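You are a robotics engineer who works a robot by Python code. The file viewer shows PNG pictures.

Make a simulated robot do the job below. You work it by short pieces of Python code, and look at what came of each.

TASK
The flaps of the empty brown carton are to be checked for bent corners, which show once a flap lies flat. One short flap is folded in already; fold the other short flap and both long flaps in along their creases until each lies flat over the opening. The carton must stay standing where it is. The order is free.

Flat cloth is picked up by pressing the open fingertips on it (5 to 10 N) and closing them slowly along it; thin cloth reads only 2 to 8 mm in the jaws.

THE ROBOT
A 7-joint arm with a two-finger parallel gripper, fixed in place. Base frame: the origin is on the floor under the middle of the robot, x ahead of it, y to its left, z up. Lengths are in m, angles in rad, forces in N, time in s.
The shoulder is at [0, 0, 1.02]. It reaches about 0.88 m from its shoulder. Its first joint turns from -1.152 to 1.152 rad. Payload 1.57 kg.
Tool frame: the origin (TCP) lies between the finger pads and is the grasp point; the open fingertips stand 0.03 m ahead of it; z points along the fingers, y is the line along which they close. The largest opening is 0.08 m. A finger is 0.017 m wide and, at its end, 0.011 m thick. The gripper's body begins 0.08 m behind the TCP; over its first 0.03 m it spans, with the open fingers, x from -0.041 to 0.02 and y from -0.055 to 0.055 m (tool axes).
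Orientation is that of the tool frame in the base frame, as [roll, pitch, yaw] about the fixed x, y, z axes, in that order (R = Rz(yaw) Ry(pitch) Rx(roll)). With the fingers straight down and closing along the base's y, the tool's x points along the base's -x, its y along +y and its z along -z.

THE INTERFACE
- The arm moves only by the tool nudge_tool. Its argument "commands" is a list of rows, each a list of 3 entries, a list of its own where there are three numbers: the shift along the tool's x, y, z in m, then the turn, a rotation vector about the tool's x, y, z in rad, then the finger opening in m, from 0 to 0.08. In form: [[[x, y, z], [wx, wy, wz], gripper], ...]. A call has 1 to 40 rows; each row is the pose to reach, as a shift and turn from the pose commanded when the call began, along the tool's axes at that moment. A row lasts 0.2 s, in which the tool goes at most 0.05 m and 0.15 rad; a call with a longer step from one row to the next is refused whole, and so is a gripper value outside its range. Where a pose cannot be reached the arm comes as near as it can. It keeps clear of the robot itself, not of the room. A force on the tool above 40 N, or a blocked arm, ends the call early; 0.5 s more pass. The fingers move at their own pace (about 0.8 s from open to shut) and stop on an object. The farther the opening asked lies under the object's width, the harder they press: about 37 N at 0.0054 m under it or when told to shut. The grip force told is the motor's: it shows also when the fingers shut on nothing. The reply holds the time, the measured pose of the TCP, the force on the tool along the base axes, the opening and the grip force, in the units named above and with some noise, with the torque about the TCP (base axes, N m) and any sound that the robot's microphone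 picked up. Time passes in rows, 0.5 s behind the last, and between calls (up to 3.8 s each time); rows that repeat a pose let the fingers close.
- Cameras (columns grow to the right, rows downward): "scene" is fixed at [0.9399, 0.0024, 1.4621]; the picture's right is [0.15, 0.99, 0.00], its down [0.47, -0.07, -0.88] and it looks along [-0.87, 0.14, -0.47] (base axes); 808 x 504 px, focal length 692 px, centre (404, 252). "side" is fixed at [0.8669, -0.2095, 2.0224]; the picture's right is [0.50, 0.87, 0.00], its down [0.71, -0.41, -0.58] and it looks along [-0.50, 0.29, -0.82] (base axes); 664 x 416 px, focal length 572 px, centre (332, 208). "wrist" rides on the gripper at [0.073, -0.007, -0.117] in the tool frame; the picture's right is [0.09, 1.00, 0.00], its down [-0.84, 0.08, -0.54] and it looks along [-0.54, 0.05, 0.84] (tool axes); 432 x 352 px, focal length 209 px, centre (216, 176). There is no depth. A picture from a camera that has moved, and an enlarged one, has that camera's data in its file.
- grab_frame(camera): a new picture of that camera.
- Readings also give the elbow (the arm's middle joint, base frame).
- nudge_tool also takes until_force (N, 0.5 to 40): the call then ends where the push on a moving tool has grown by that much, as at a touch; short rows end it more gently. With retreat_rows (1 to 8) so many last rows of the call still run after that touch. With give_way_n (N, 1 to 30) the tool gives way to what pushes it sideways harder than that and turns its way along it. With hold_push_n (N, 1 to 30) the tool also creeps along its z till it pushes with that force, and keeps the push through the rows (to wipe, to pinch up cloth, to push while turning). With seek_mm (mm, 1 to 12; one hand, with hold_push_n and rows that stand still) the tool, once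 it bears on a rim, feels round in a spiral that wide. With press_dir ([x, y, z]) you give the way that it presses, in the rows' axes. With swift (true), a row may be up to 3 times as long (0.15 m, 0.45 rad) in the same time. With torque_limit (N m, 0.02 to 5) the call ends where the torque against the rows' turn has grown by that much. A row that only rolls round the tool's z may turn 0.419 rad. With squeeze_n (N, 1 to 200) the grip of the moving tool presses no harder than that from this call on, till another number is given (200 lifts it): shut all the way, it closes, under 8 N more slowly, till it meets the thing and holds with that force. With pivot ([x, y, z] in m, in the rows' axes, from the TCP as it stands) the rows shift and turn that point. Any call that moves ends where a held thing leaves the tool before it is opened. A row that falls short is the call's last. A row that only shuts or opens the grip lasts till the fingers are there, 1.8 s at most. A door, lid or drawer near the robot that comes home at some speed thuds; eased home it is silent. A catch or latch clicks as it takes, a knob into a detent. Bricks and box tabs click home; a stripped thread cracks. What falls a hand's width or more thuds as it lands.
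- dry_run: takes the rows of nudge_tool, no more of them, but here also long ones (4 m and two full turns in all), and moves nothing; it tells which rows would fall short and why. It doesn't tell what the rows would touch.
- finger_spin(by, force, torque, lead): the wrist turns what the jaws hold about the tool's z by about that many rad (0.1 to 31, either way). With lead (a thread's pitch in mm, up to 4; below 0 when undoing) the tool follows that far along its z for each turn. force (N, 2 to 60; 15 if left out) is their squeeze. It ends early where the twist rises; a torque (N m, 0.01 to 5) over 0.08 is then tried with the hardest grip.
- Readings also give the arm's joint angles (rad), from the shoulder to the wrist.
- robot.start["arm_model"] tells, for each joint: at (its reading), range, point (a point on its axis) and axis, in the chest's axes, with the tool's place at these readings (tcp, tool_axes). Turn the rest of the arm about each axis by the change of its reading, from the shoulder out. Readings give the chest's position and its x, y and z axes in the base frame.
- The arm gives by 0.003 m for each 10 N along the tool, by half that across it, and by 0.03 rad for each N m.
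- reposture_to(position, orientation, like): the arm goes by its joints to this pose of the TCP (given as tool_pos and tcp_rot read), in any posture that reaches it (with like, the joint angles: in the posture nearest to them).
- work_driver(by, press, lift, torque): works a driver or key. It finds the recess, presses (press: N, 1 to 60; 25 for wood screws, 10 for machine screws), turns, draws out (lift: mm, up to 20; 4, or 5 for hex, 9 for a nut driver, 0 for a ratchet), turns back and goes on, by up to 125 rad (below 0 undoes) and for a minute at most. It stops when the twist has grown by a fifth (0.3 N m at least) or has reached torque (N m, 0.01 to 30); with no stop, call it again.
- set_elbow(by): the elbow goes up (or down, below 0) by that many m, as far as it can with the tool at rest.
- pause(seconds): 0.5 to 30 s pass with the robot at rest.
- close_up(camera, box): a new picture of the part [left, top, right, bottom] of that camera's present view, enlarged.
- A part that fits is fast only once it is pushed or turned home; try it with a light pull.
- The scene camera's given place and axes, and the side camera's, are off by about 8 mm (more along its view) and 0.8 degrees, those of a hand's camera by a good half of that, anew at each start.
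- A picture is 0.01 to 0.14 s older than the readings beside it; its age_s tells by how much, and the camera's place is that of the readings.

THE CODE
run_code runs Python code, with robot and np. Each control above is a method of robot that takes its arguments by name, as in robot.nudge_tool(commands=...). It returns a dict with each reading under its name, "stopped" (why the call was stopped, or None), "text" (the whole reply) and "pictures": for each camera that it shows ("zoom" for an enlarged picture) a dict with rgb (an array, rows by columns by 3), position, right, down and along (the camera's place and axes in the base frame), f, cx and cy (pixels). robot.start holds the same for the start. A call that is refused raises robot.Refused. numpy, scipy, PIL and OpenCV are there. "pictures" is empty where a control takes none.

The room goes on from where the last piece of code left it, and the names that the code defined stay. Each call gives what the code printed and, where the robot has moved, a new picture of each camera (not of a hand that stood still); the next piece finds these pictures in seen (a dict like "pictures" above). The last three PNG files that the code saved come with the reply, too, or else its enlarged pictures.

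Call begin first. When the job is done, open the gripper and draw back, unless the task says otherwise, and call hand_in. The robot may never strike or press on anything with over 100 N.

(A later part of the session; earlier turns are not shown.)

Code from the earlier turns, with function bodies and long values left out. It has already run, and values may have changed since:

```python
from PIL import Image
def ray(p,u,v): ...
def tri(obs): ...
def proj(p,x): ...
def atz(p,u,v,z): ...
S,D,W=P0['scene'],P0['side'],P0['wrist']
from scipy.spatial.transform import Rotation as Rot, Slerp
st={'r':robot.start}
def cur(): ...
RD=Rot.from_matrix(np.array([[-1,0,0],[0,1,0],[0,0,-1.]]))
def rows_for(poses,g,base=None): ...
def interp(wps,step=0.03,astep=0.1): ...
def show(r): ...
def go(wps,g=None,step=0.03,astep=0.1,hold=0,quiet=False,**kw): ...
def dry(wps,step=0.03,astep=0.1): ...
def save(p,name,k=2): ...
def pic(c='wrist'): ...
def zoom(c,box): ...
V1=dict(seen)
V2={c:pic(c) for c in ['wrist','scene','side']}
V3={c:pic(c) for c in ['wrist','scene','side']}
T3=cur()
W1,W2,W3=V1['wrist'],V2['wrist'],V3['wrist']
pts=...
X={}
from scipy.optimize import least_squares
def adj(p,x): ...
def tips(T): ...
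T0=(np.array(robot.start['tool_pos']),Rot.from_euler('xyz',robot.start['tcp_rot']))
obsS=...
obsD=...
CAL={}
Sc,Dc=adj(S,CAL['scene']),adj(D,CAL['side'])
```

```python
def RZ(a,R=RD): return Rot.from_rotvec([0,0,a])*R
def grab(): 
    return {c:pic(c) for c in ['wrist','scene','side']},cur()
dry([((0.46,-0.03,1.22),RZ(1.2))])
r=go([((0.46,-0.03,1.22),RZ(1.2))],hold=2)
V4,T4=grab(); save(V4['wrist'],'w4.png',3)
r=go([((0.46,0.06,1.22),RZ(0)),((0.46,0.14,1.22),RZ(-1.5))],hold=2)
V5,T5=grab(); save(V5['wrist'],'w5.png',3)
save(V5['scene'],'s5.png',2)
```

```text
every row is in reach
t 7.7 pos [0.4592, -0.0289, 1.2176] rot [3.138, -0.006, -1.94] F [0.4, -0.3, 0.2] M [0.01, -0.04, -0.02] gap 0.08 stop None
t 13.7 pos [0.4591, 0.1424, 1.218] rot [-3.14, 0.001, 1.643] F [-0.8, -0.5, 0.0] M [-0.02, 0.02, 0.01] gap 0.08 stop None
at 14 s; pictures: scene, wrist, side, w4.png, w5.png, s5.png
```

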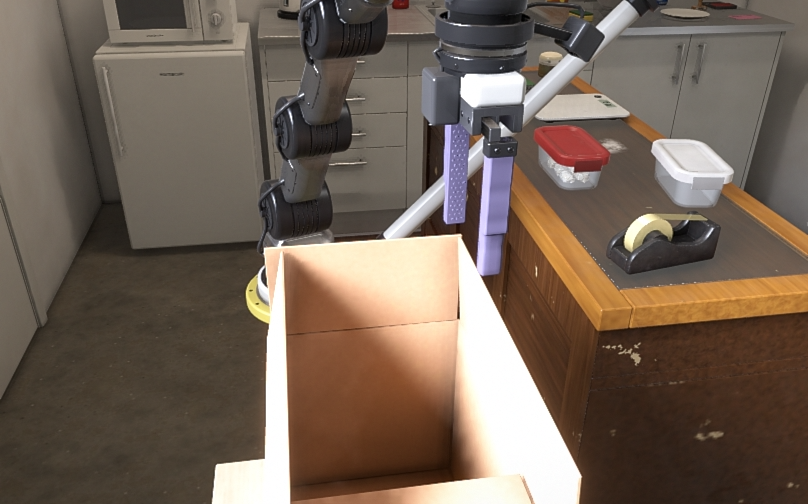

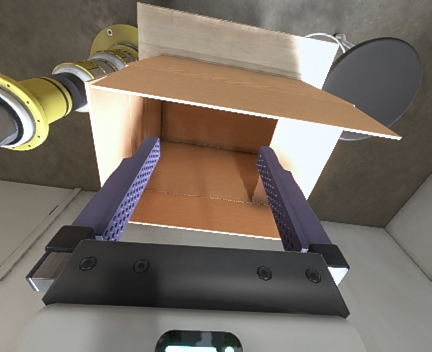

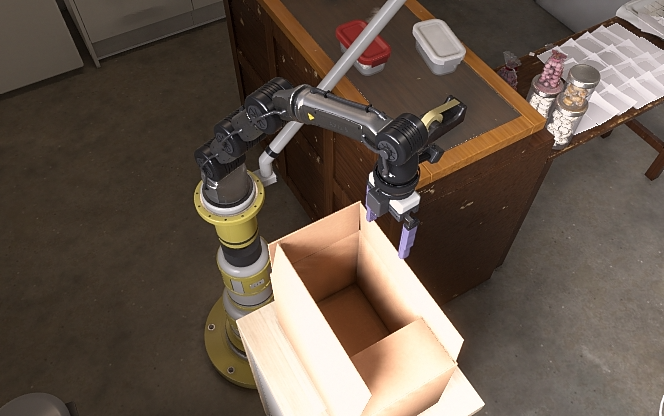

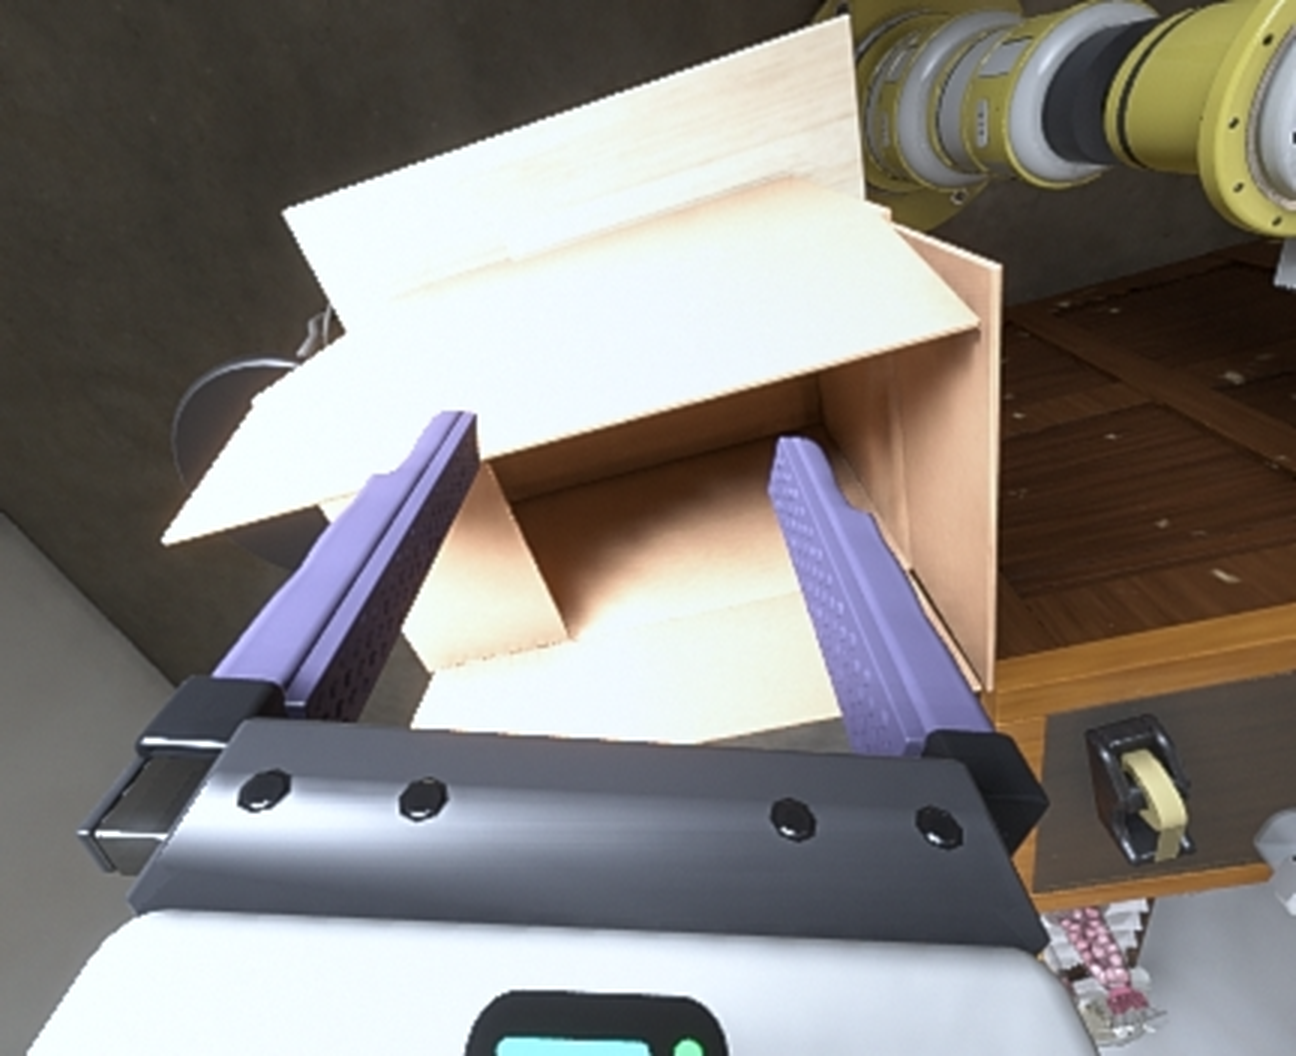

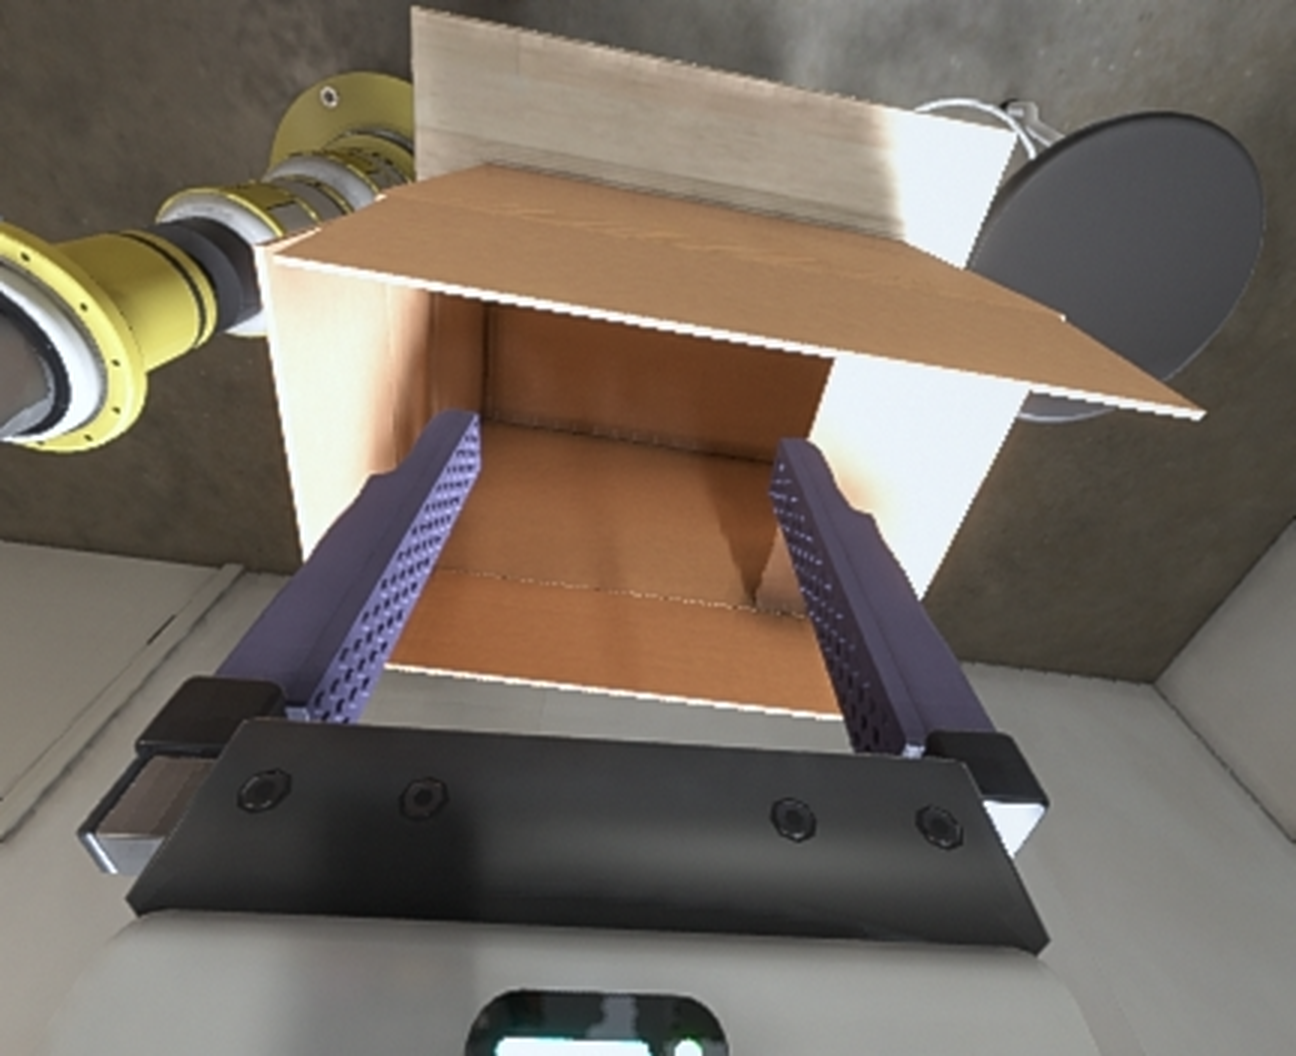

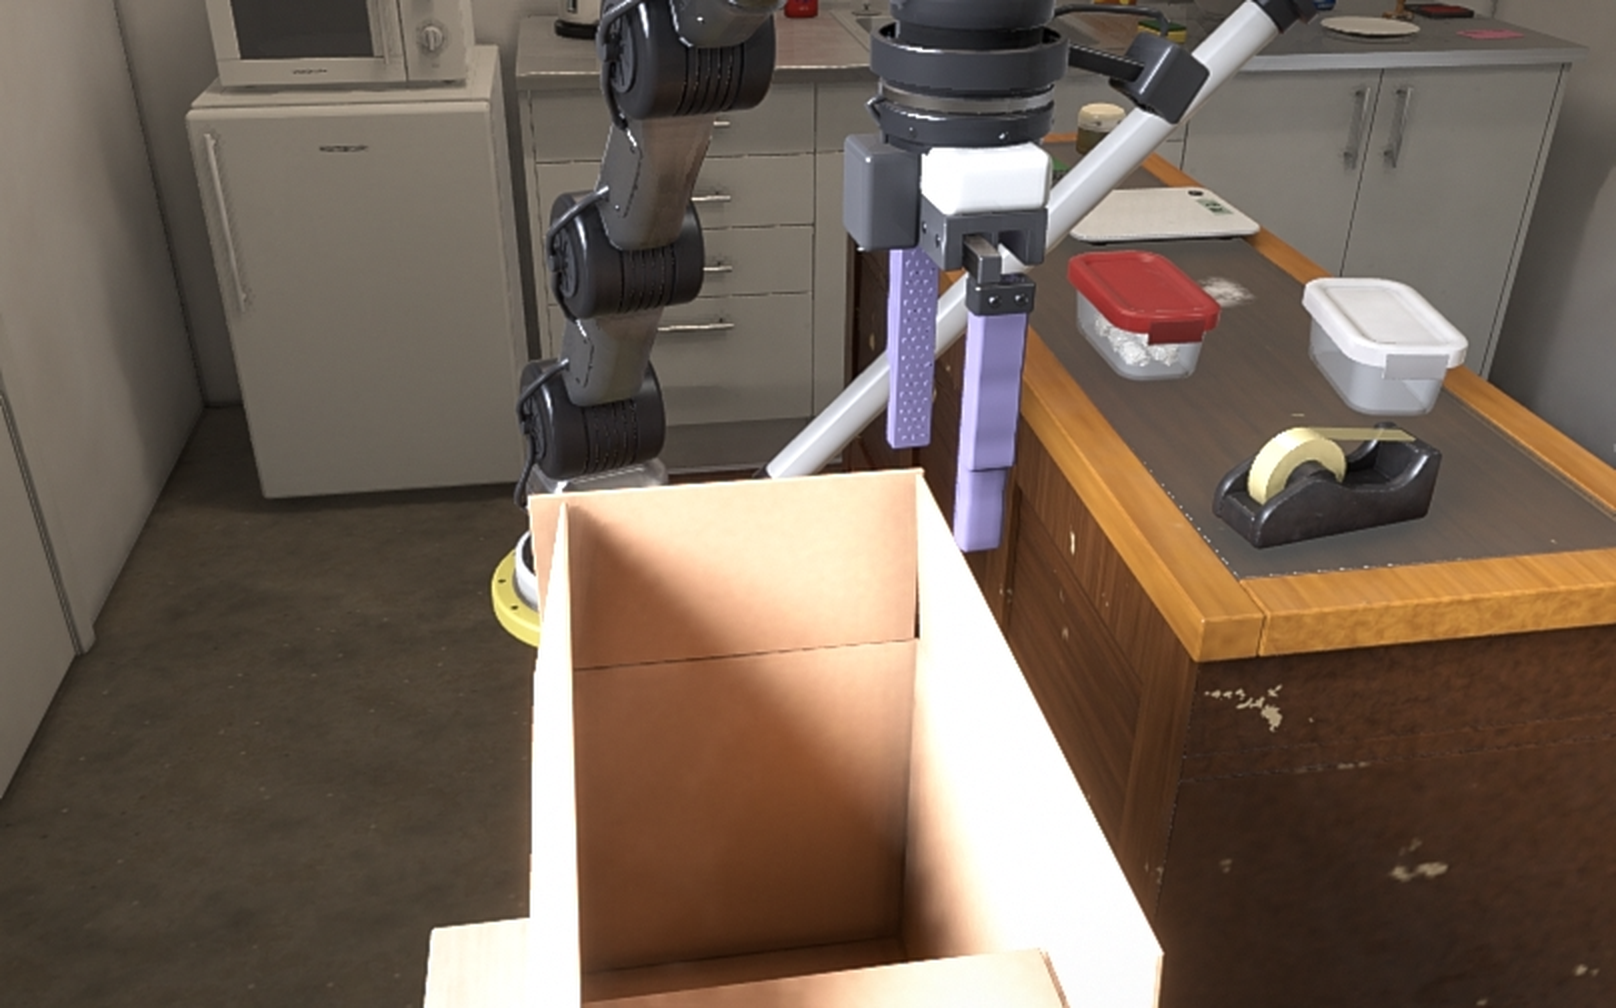

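```python
W4,W5=V4['wrist'],V5['wrist']
def adjw(p,x):
    B=np.array([p['right'],p['down'],p['along']]).T
    return adj(p,np.concatenate([B@x[:3],B@x[3:]]))
OB={k:[('w',p,u/3,v/3) for p,u,v in o] for k,o in pts.items()}
def add(k,*o):
    for p,u,v in o:
        t='s' if p is S else 'd' if p is D else 'w'; s=3 if t=='w' else 2
        OB.setdefault(k,[]).append((t,p,u/s,v/s))
add('short top R',(S,920,469),(D,720,403),(W5,259,248))
add('short top L',(S,530,495),(D,537,489),(W4,999,266))
add('crease R',(S,919,638),(D,720,459),(W5,380,192))
add('crease L',(W4,888,210))
add('L near top',(S,565,503),(D,557,487),(W4,979,323))
add('R near top',(W5,275,259),(W4,978,690))
add('fold free R',(S,1043,950),(D,843,636),(W4,570,638))
add('table L',(S,432,929),(D,473,640),(W4,849,15))
add('table R',(W5,412,6))
add('bottom R',(W5,487,164))
add('bottom L',(W4,797,175))
add('R far top',(S,1161,950),(D,927,680),(W5,1204,415))
add('L far top',(D,742,792),(W4,163,543))
add('far crease R',(D,913,729),(W5,1064,318),(W4,432,672),(W2,733,711))
add('far crease L',(W4,253,402),(W2,483,695))
add('table far R',(D,969,809),(W5,1016,133),(W1,656,572))
add('table far L',(W4,283,213),(W3,592,581))
add('far bottom R',(W5,905,241),(D,874,806))
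keys=list(OB)
FS=[(tips(T0)[0],915,416),(tips(T0)[1],1088,405),(tips(T3)[0],250,331),(tips(T3)[1],463,321),(tips(T5)[0],908,444),(tips(T5)[1],977,545)]
FD=[(tips(T0)[0],716,384),(tips(T0)[1],796,347),(tips(T3)[0],404,493),(tips(T3)[1],507,445),(tips(T5)[1],805,513)]
FW=[(T0[0]+T0[1].apply([0.0075,-0.04,0.03]),475,412),(T0[0]+T0[1].apply([0.0075,0.04,0.03]),780,439)]
def res(x):
    xs,xd,xw=x[:6],x[6:12],x[12:18];P=x[18:].reshape(-1,3);o=[]
    Sa,Da=adj(S,xs),adj(D,xd)
    for k,a in zip(keys,P):
        for t,p,u,v in OB[k]:
            q=Sa if t=='s' else Da if t=='d' else adjw(p,xw)
            o.append(proj(q,a)-[u,v])
    o+=[proj(Sa,a)-[u/2,v/2] for a,u,v in FS]+[proj(Da,a)-[u/2,v/2] for a,u,v in FD]+[(proj(adjw(W,xw),a)-[u/3,v/3])*0.7 for a,u,v in FW]
    return np.concatenate(o+[xs[:3]/.01,xs[3:]/.015,xd[:3]/.01,xd[3:]/.015,xw[:3]/.005,xw[3:]/.008])
x0=np.concatenate([np.zeros(18)]+[tri([(p,u,v) for t,p,u,v in OB[k]])[0] for k in keys])
s=least_squares(res,x0,loss='soft_l1');print(s.x[:18].reshape(3,6).round(4));print(np.sqrt(np.mean(s.fun**2)),s.fun[-44:].round(1))
X=dict(zip(keys,s.x[18:].reshape(-1,3)))
for k in keys:print(k,X[k].round(4))
CAL={'scene':s.x[:6],'side':s.x[6:12],'wrist':s.x[12:18]}
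def cal(p,c): return adjw(p,CAL[c]) if c=='wrist' else adj(p,CAL[c])
```

```text
[[ 0.0073 -0.0008 -0.0013  0.0043 -0.0155 -0.0137]
 [ 0.0008  0.0012  0.0076  0.0012 -0.0009 -0.0058]
 [ 0.0057  0.004  -0.0085  0.0008 -0.0019  0.0033]]
0.6408178493690179 [-0.2 -0.1 -0.3 -0.3  1.6  0.8 -0.   0.   0.5 -0.6  1.3  0.2  0.1 -0.1
 -0.  -0.4  1.  -0.7 -0.3 -0.   0.9 -0.2  1.2  0.8 -0.8  0.2  0.7 -0.1
 -0.1  0.3 -1.  -0.9  0.1  0.1  0.8  0.1 -0.1 -0.4  1.1  0.8 -1.7  0.1
 -0.2  0.4]
short top R [0.3388 0.1652 1.1347]
short top L [ 0.3379 -0.0326  1.1359]
crease R [0.338 0.17  1.029]
crease L [ 0.3371 -0.0367  1.029 ]
L near top [ 0.3423 -0.0159  1.1321]
R near top [0.3429 0.1623 1.1342]
bottom R [0.337  0.1714 0.7999]
bottom L [ 0.337  -0.0377  0.7957]
table L [ 0.2835 -0.1221  0.8016]
table R [0.2843 0.2561 0.7978]
fold free R [0.5642 0.1658 1.0294]
R far top [0.6627 0.1623 1.134 ]
L far top [ 0.663  -0.017   1.1315]
far crease R [0.669  0.1689 1.0263]
far crease L [ 0.6679 -0.0398  1.028 ]
table far R [0.723  0.255  0.7936]
table far L [ 0.7191 -0.1248  0.8025]
far bottom R [0.6695 0.1705 0.791 ]
at 14 s; pictures: none, as the robot has not moved
```

```python
r=go([((0.49,0.03,1.21),RD)],g=0.0,squeeze_n=20)
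r=go([((0.49,0.02,1.147),RD)],step=0.015,hold=4)
F0=np.array(r['force'])
ims=[]
for y in(-0.005,-0.015,-0.025,-0.035):
    r=go([((0.49,y,1.147),RD)],step=0.004,hold=5)
```

```text
t 17.3 pos [0.4899, 0.0304, 1.2079] rot [3.141, -0.005, -3.134] F [-0.4, -0.1, -0.2] M [-0.01, 0.0, -0.03] gap 0.0 stop None
t 19.2 pos [0.4897, 0.0217, 1.146] rot [3.14, -0.005, -3.136] F [0.3, 0.6, 0.3] M [-0.01, 0.0, 0.0] gap 0.0 stop None
t 21.7 pos [0.49, -0.0036, 1.1453] rot [3.14, -0.005, -3.136] F [0.6, 0.6, 0.1] M [-0.02, 0.03, -0.01] gap 0.0 stop None
t 23.4 pos [0.4897, -0.0145, 1.1449] rot [3.14, -0.005, -3.136] F [-0.4, 0.3, 0.3] M [0.02, 0.02, 0.01] gap 0.0 stop None
t 25.1 pos [0.4898, -0.0232, 1.146] rot [3.14, -0.005, -3.136] F [-0.1, -0.1, -0.3] M [0.02, -0.02, 0.01] gap 0.0 stop None
t 26.8 pos [0.4914, -0.0341, 1.1451] rot [3.14, -0.005, -3.136] F [0.5, -0.1, 0.4] M [-0.01, -0.01, -0.01] gap 0.0 stop None
at 27 s; pictures: scene, wrist, side
```

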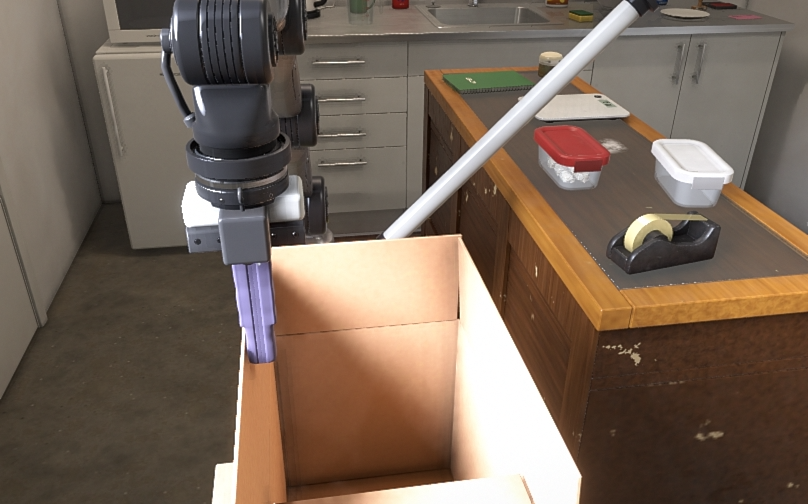

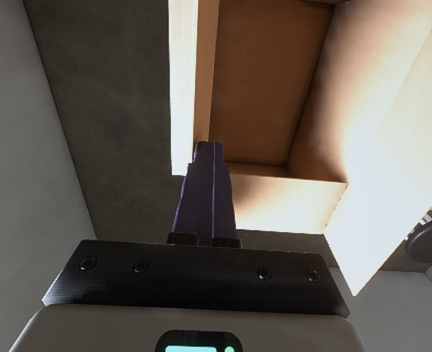

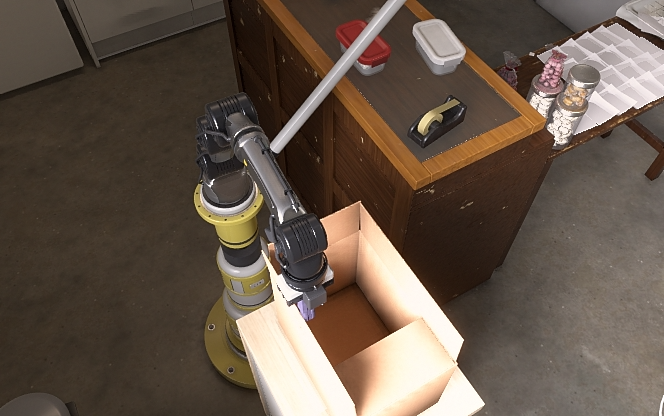

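```python
r=go([((0.49,-0.052,1.147),RD)],step=0.004,hold=8)
A,TA=grab()
r=go([((0.49,0.06,1.147),RD)],step=0.015,hold=5)
B,TB=grab()
Image.fromarray(np.vstack([A['scene']['rgb'][200:],B['scene']['rgb'][200:]])).resize((1616,1216),Image.LANCZOS).save('c.png')
```

```text
t 29.5 pos [0.4897, -0.0501, 1.1454] rot [3.14, -0.005, -3.136] F [-0.5, 0.3, 0.1] M [0.02, 0.01, -0.01] gap 0.0 stop None
t 32.2 pos [0.4901, 0.0605, 1.1452] rot [3.14, -0.005, -3.136] F [0.9, -0.1, -0.1] M [0.0, 0.01, -0.02] gap 0.0 stop None
at 32 s; pictures: scene, wrist, side, c.png
```

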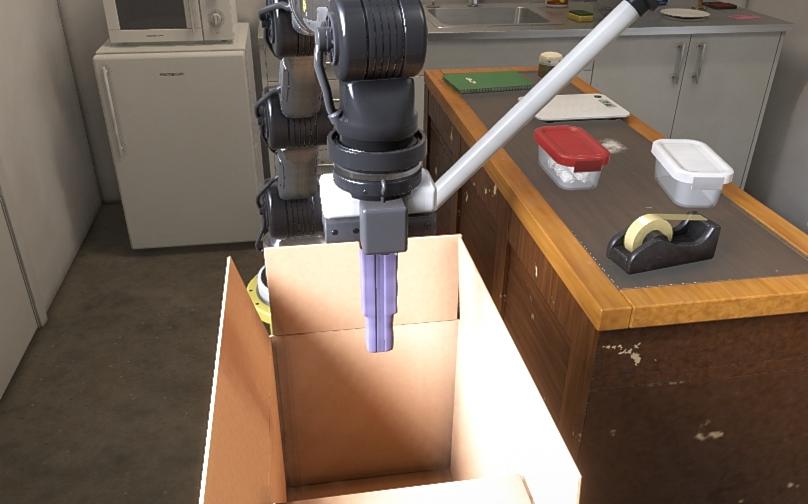

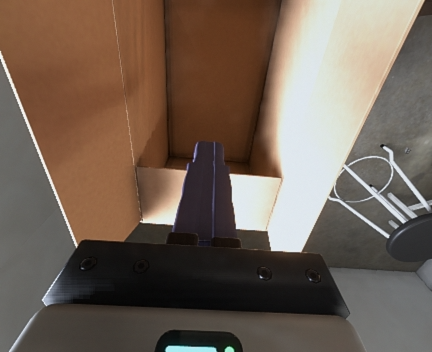

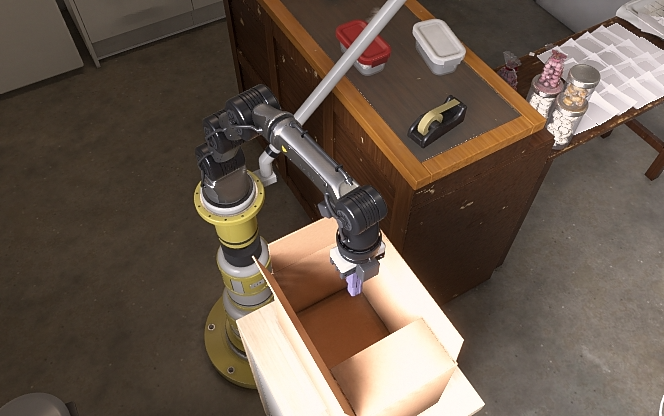

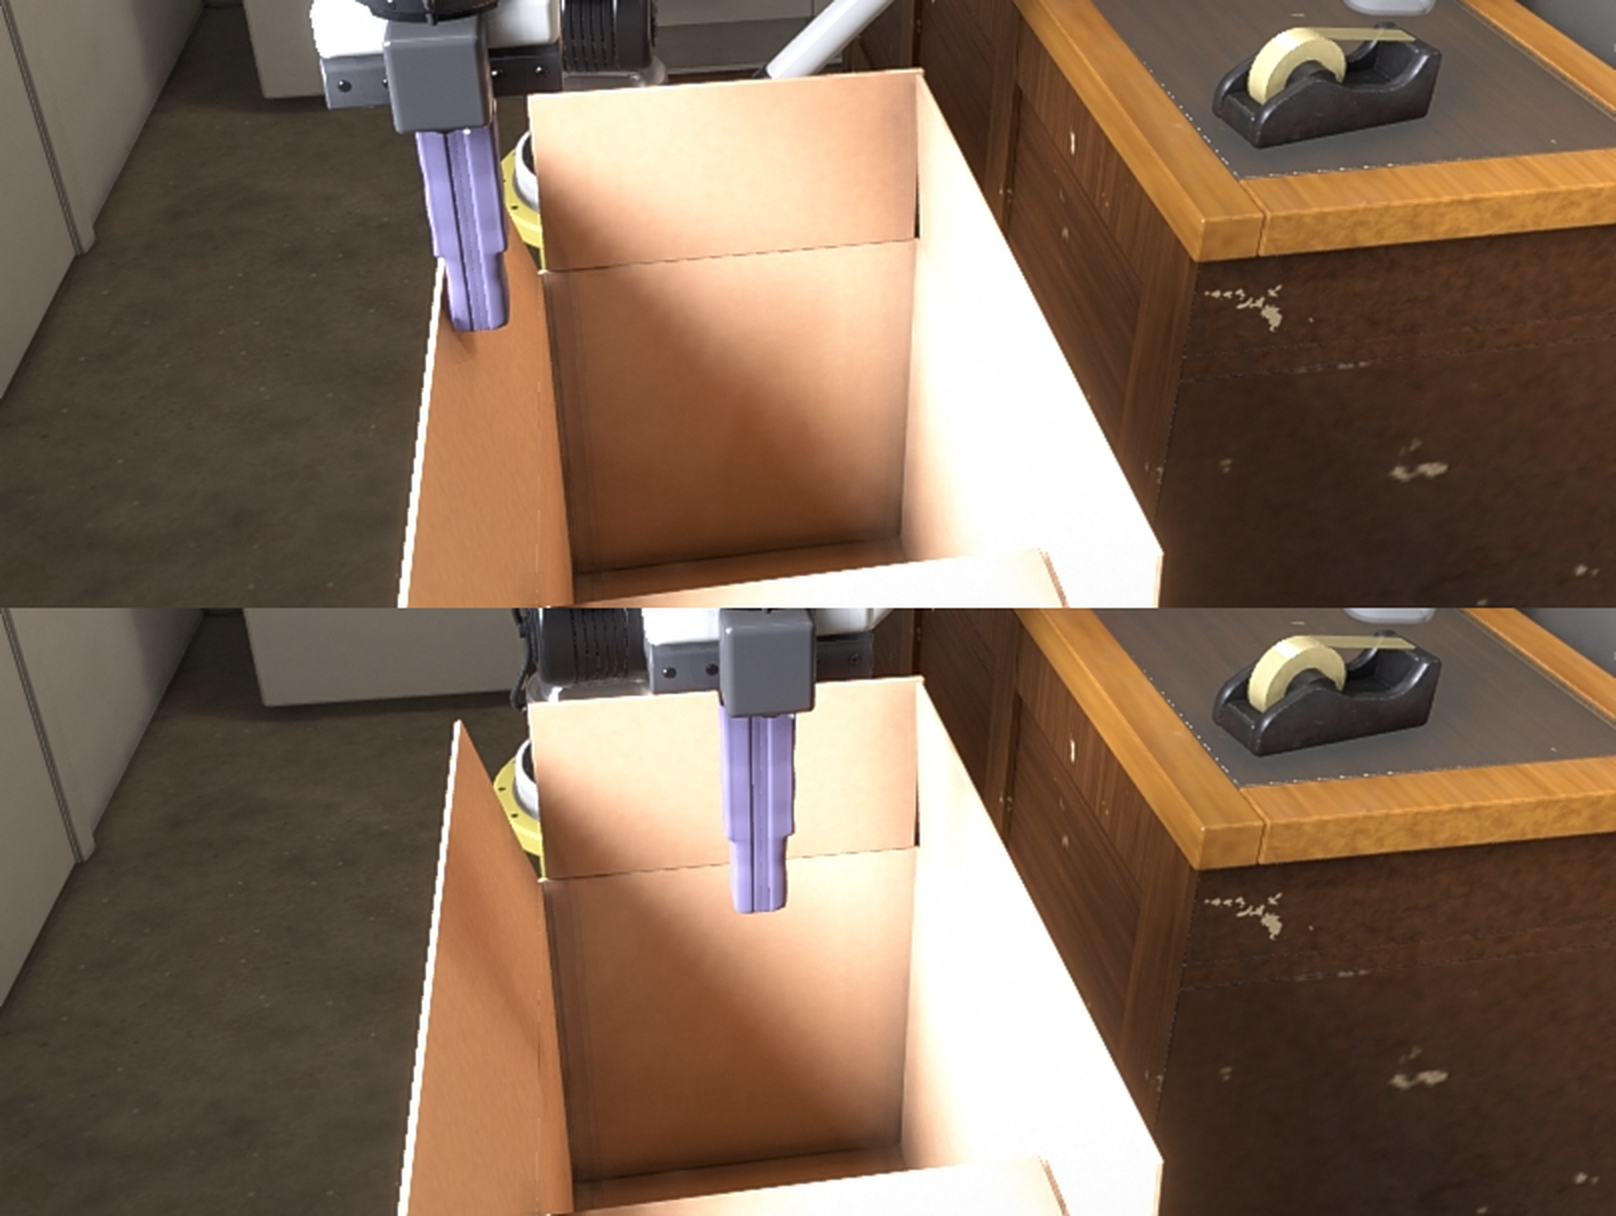

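```python
r=go([((0.49,0.135,1.147),RD)],step=0.015)
r=go([((0.49,0.172,1.147),RD)],step=0.004,hold=3)
r=go([((0.49,0.12,1.147),RD),((0.47,0.066,1.20),RD),((0.305,0.066,1.20),RD)],step=0.02,hold=2)
def arc_short(th,r=0.082):
    th=np.radians(th); t=0.002
    ex=0.3385+r*np.sin(th)-t*np.cos(th); ez=1.028+r*np.cos(th)+t*np.sin(th)
    return ((ex-0.0085,0.066,ez+0.03),RD)
dry([((0.305,0.066,1.14),RD)]+[arc_short(t) for t in range(0,91,10)])
```

```text
t 33.8 pos [0.489, 0.136, 1.1453] rot [3.14, -0.005, -3.136] F [0.1, 0.4, -0.2] M [0.0, -0.01, 0.0] gap 0.0 stop None
t 36.5 pos [0.4902, 0.1732, 1.1449] rot [3.14, -0.005, -3.136] F [0.1, 0.4, -0.3] M [0.05, 0.01, 0.03] gap 0.0 stop None
t 40.2 pos [0.3051, 0.0674, 1.1973] rot [3.14, -0.003, -3.136] F [0.3, -1.0, -0.1] M [0.01, 0.0, -0.02] gap 0.0 stop None
every row is in reach
at 40 s; pictures: scene, wrist, side
```

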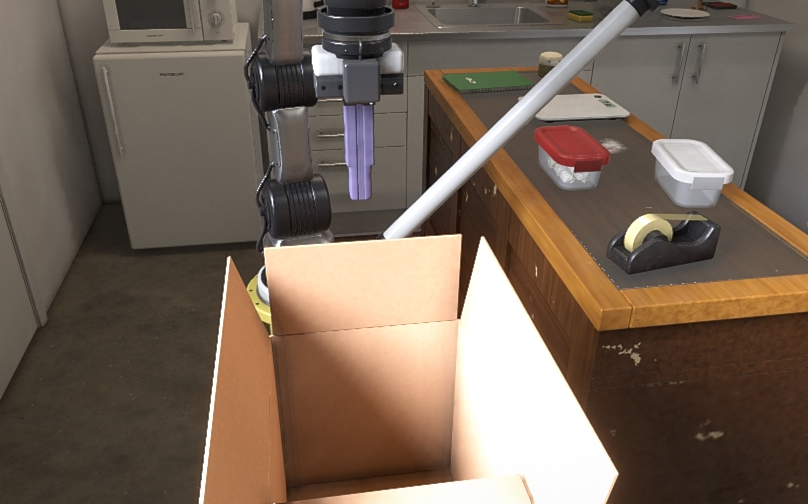

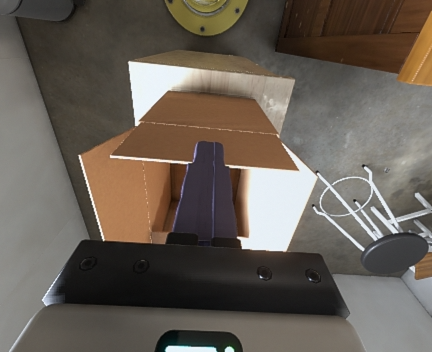

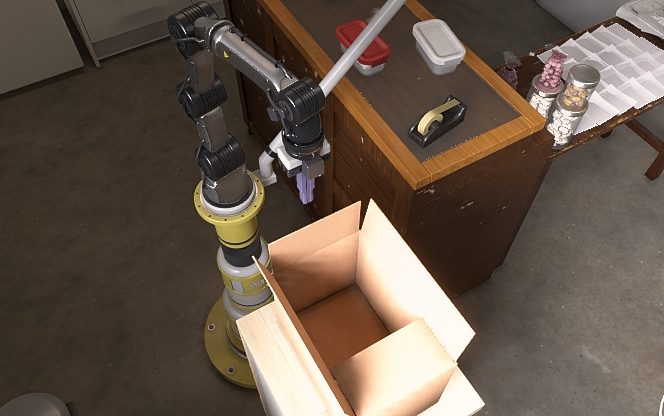

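```python
r=go([((0.305,0.066,1.14),RD)],step=0.015)
r=go([arc_short(t) for t in range(-4,46,3)],step=0.005,hold=3)
```

```text
t 41.6 pos [0.3048, 0.0678, 1.139] rot [3.14, -0.005, -3.136] F [0.7, 0.9, 0.5] M [0.02, -0.02, -0.01] gap 0.0 stop None
t 46.2 pos [0.3863, 0.0676, 1.1178] rot [3.14, -0.005, -3.136] F [0.6, 0.1, -0.1] M [0.02, 0.0, -0.01] gap 0.0 stop None
at 46 s; pictures: scene, wrist, side
```

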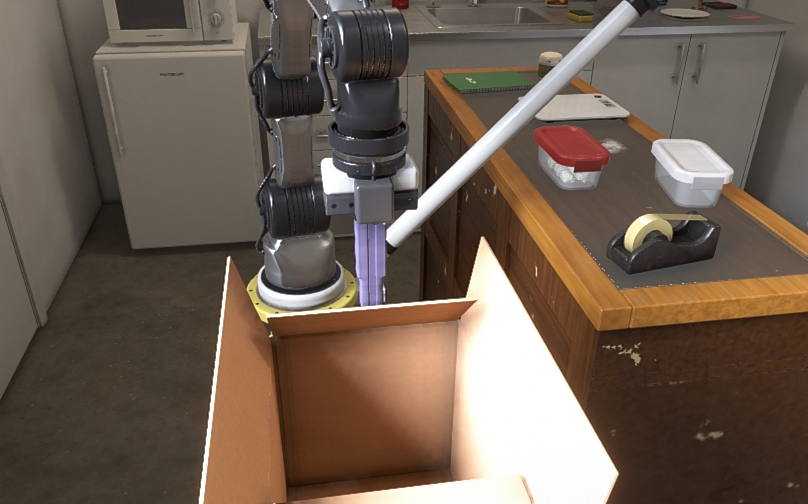

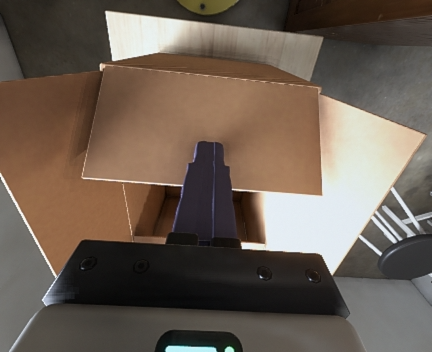

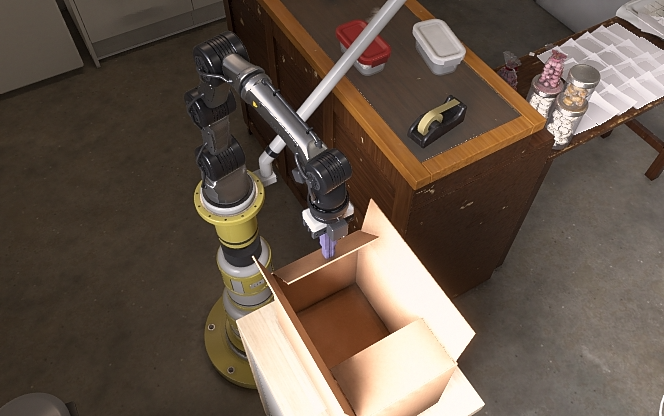

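```python
r=go([arc_short(t) for t in range(47,84,3)],step=0.005,hold=4)
A,TA=grab()
p=st['cmd'][0]
r=go([(p+[0,0,0.03],RD)],step=0.01,hold=4)
B,TB=grab()
Image.fromarray(np.vstack([A['scene']['rgb'][200:],B['scene']['rgb'][200:]])).resize((1616,1216),Image.LANCZOS).save('c.png')
```

```text
t 49.7 pos [0.4111, 0.0662, 1.0694] rot [3.14, -0.005, -3.136] F [-1.1, -0.5, 0.4] M [-0.02, 0.0, 0.01] gap 0.0 stop None
t 51.4 pos [0.4117, 0.0679, 1.0987] rot [3.14, -0.005, -3.136] F [-0.7, -0.2, -1.3] M [-0.05, 0.0, 0.0] gap 0.0 stop None
at 51 s; pictures: scene, wrist, side, c.png
```

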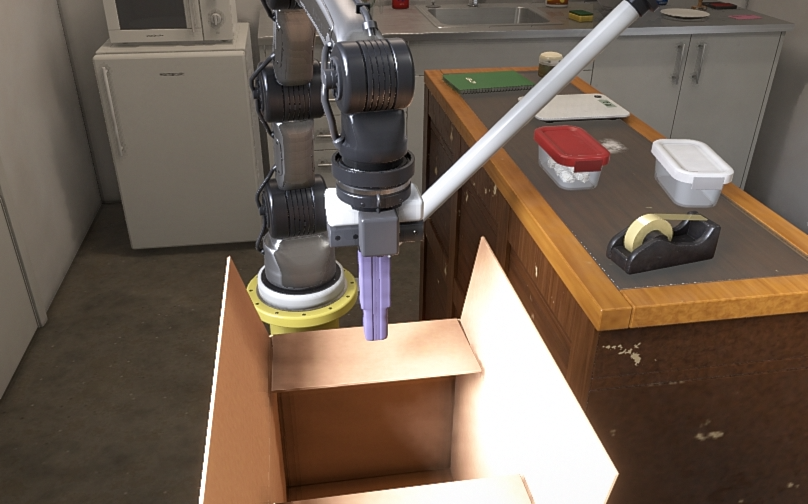

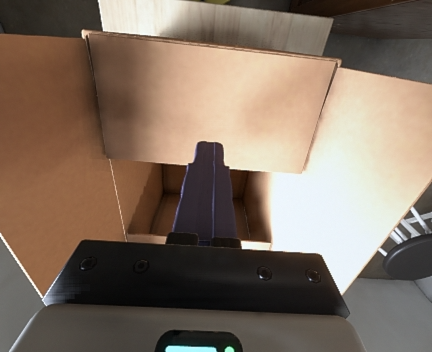

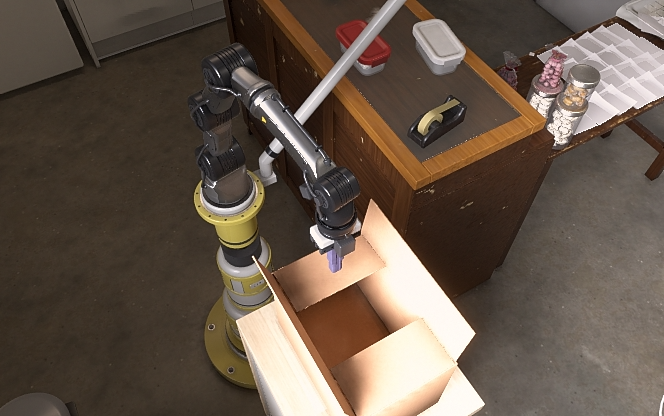

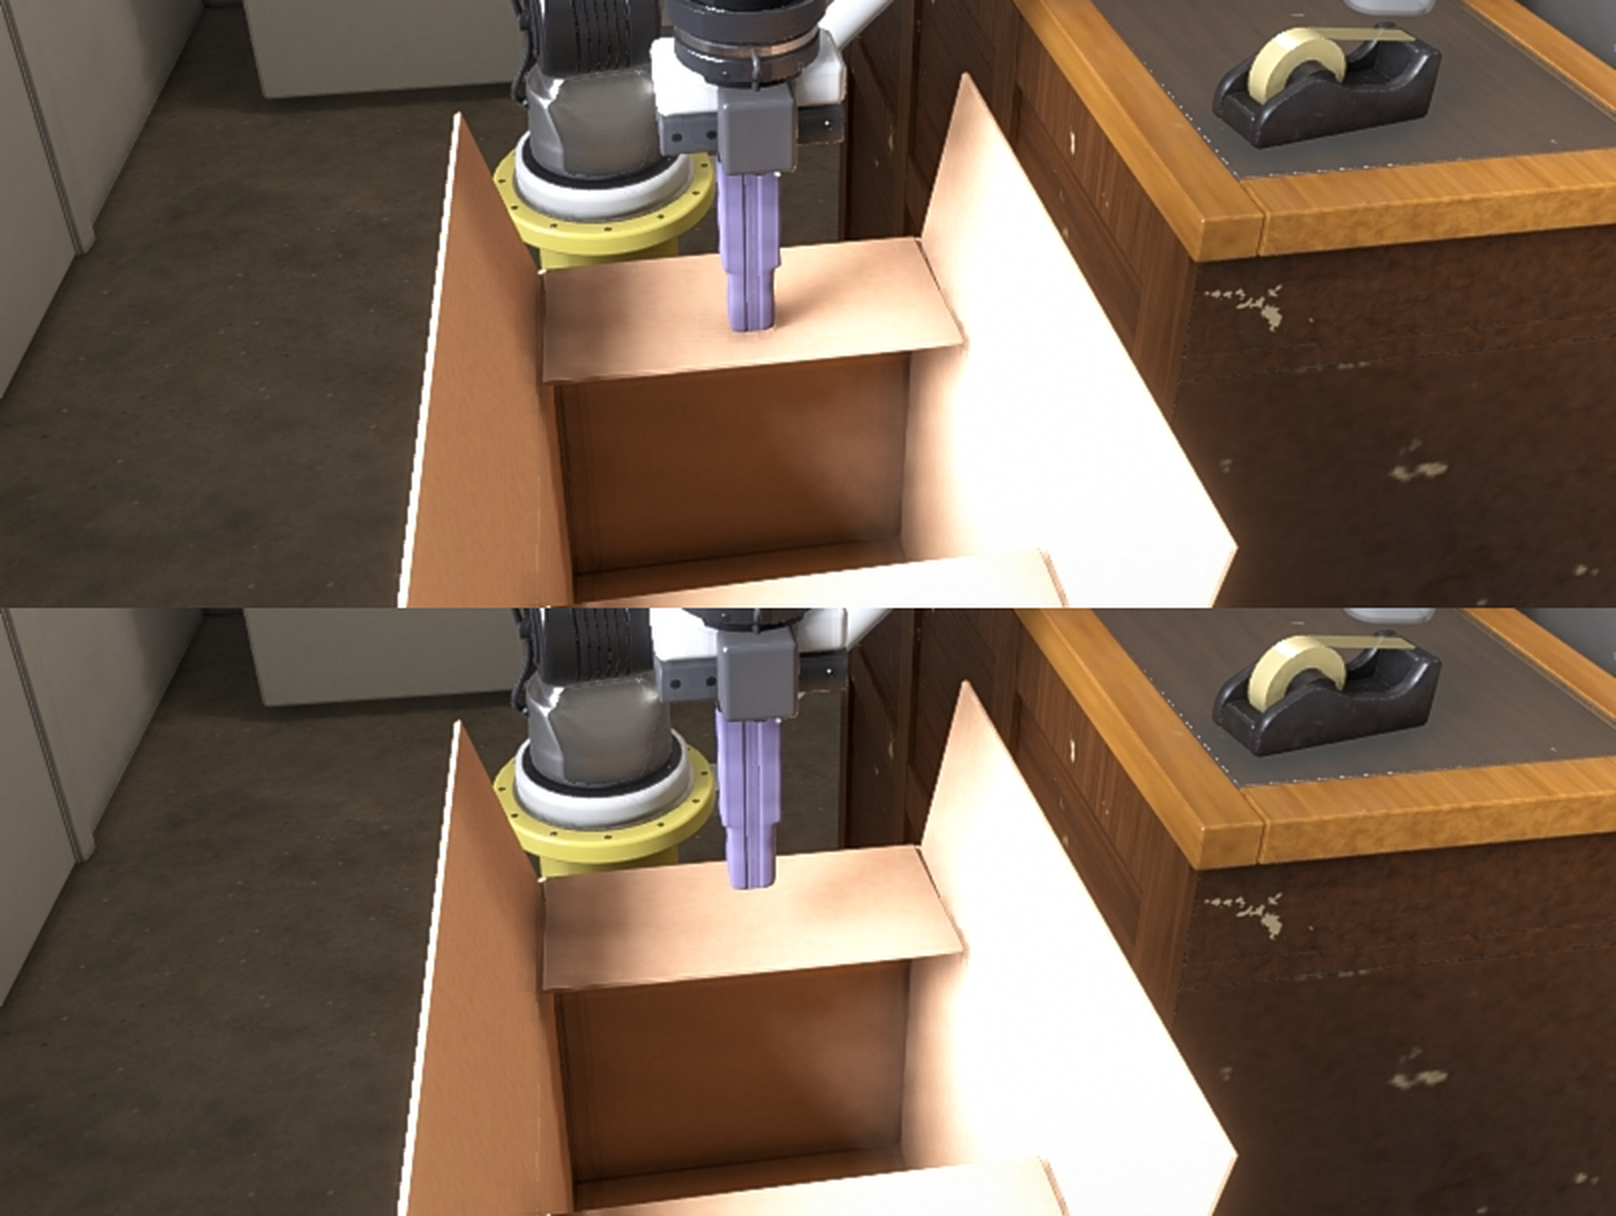

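```python
Sc,Dc=cal(S,'scene'),cal(D,'side')
for th in(0,78,80,83,86,90,93):
    t=np.radians(th)
    print(th,[(proj(Sc,(0.338+0.106*np.sin(t),y,1.029+0.106*np.cos(t)))*2).round() for y in(-0.0326,0.1652)])
print('obs',(543,783),(962,743))
Wc=cal(B['wrist'],'wrist')
print(tri([(Sc,543/2,783/2),(Wc,107,158)]),tri([(Sc,962/2,743/2),(Wc,305,173),(Dc,385,265)]))
```

```text
0 [array([527., 496.]), array([921., 467.])]
78 [array([542., 766.]), array([964., 723.])]
80 [array([543., 773.]), array([964., 730.])]
83 [array([544., 784.]), array([964., 740.])]
86 [array([545., 794.]), array([963., 750.])]
90 [array([546., 807.]), array([962., 763.])]
93 [array([547., 816.]), array([962., 772.])]
obs (543, 783) (962, 743)
(array([ 0.442 , -0.033 ,  1.0415]), [0.0, 0.0]) (array([0.4406, 0.1658, 1.0405]), [0.002, 0.0024, 0.0018])
at 51 s; pictures: none, as the robot has not moved
```

```python
r=go([arc_short(82)],step=0.01)
r=go([arc_short(t) for t in (84,86,88,89.5,90.3)],step=0.002,hold=4)
p=st['cmd'][0]
r=go([(p+[0,0,0.03],RD),((0.45,0.066,1.20),RD),((0.503,-0.10,1.20),RD)],step=0.02,hold=2)
def arc_long(th,s,r=0.085):
    # s=+1: flap on the -y side (folds toward +y)
    th=np.radians(th); t=0.002; yh=-0.037 if s>0 else 0.169
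    ey=yh+s*(r*np.sin(th)-t*np.cos(th)); ez=1.030+r*np.cos(th)+t*np.sin(th)
    return ((0.503,ey-s*0.0105,ez+0.03),RD)
dry([((0.503,-0.10,1.14),RD)]+[arc_long(t,1) for t in range(-20,91,10)])
save(pic('scene'),'s.png')
```

```text
t 52.4 pos [0.4109, 0.0674, 1.0702] rot [3.14, -0.005, -3.136] F [0.2, 0.6, -0.3] M [0.0, -0.01, -0.01] gap 0.0 stop None
t 55.1 pos [0.4111, 0.0683, 1.0606] rot [3.14, -0.003, -3.136] F [0.0, 0.0, 1.5] M [0.0, 0.0, 0.0] gap 0.0 stop None
t 59.0 pos [0.5042, -0.1002, 1.1992] rot [3.138, -0.005, -3.136] F [-0.2, 0.3, 0.4] M [-0.01, 0.0, 0.02] gap 0.0 stop None
every row is in reach
at 59 s; pictures: scene, wrist, side, s.png
```

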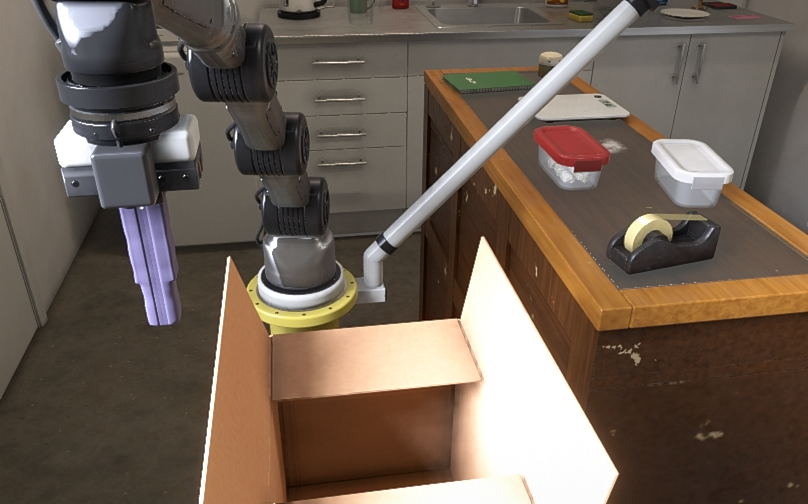

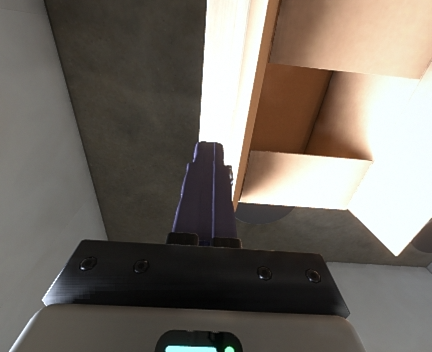

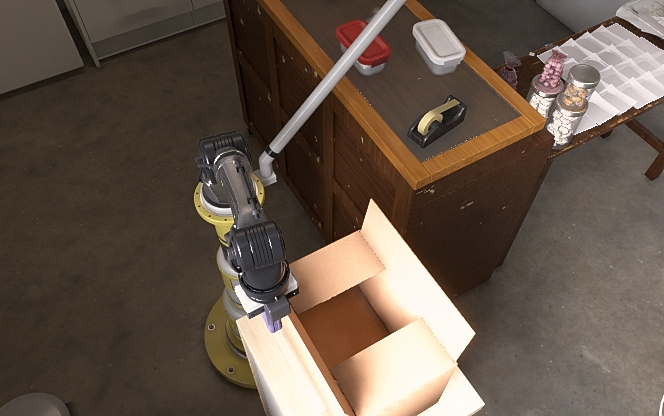

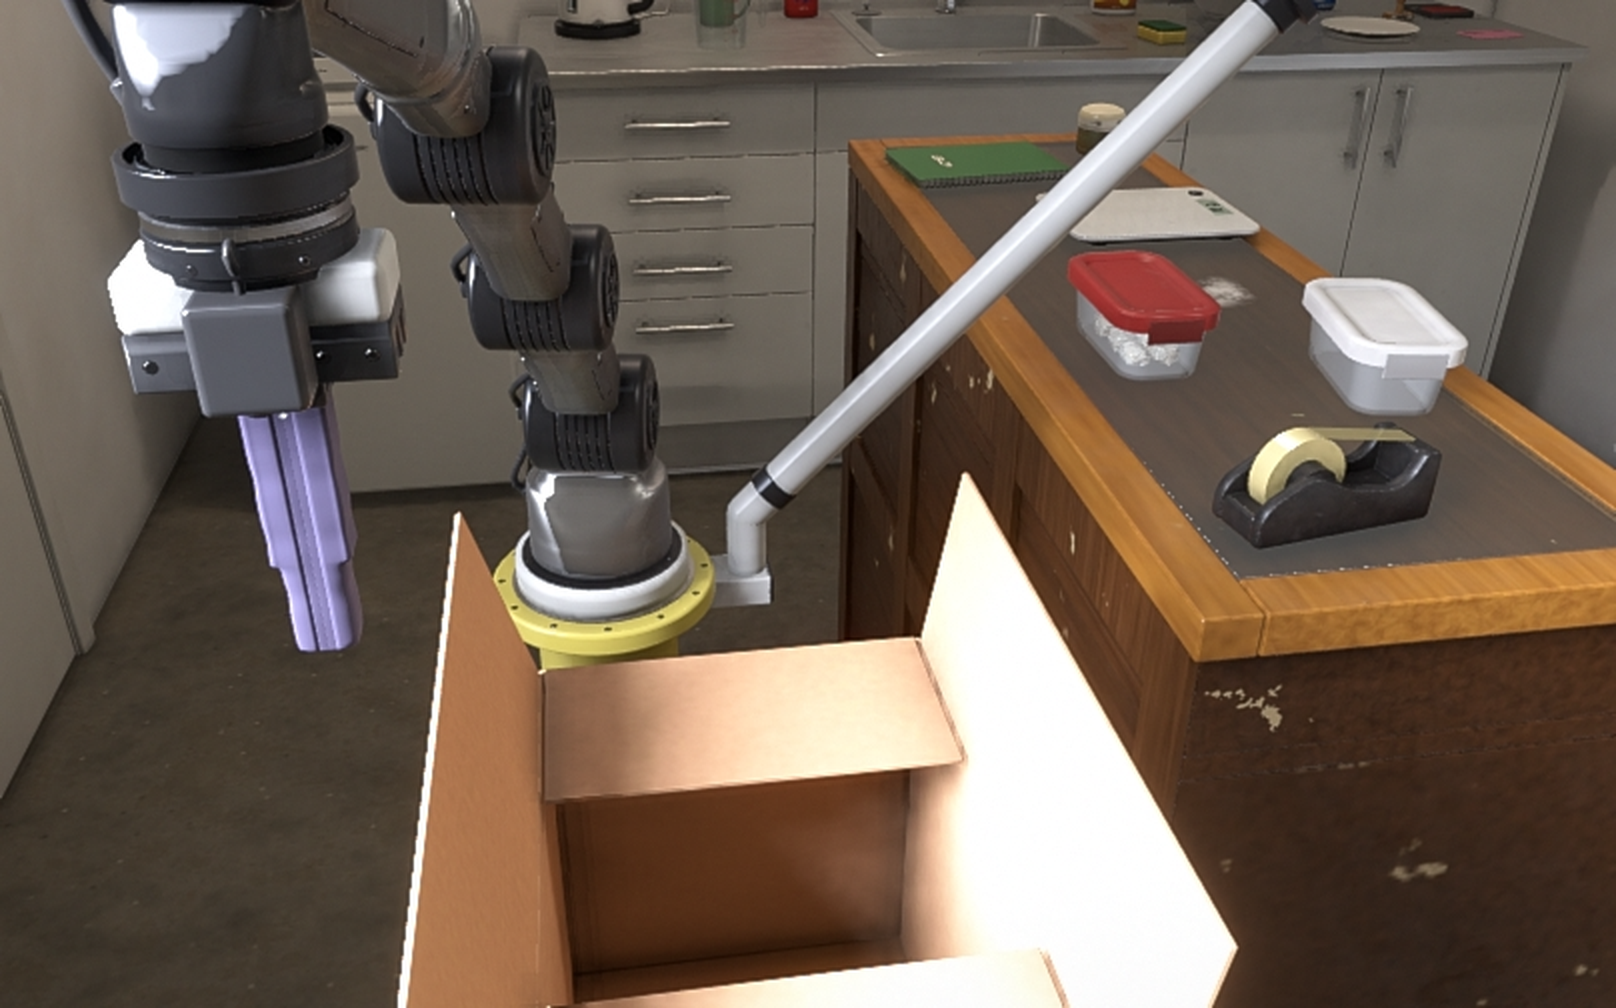

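```python
r=go([((0.503,-0.10,1.145),RD),((0.503,-0.085,1.143),RD)],step=0.012)
r=go([arc_long(t,1) for t in range(-19,51,3)],step=0.005,hold=3)
```

```text
t 60.8 pos [0.5036, -0.0846, 1.1422] rot [3.14, -0.005, -3.136] F [0.1, 0.4, 0.5] M [0.01, 0.03, 0.02] gap 0.0 stop None
t 66.5 pos [0.5031, 0.0186, 1.1147] rot [3.14, -0.003, -3.136] F [0.5, 0.8, 0.6] M [-0.01, 0.01, -0.02] gap 0.0 stop None
at 67 s; pictures: scene, wrist, side
```

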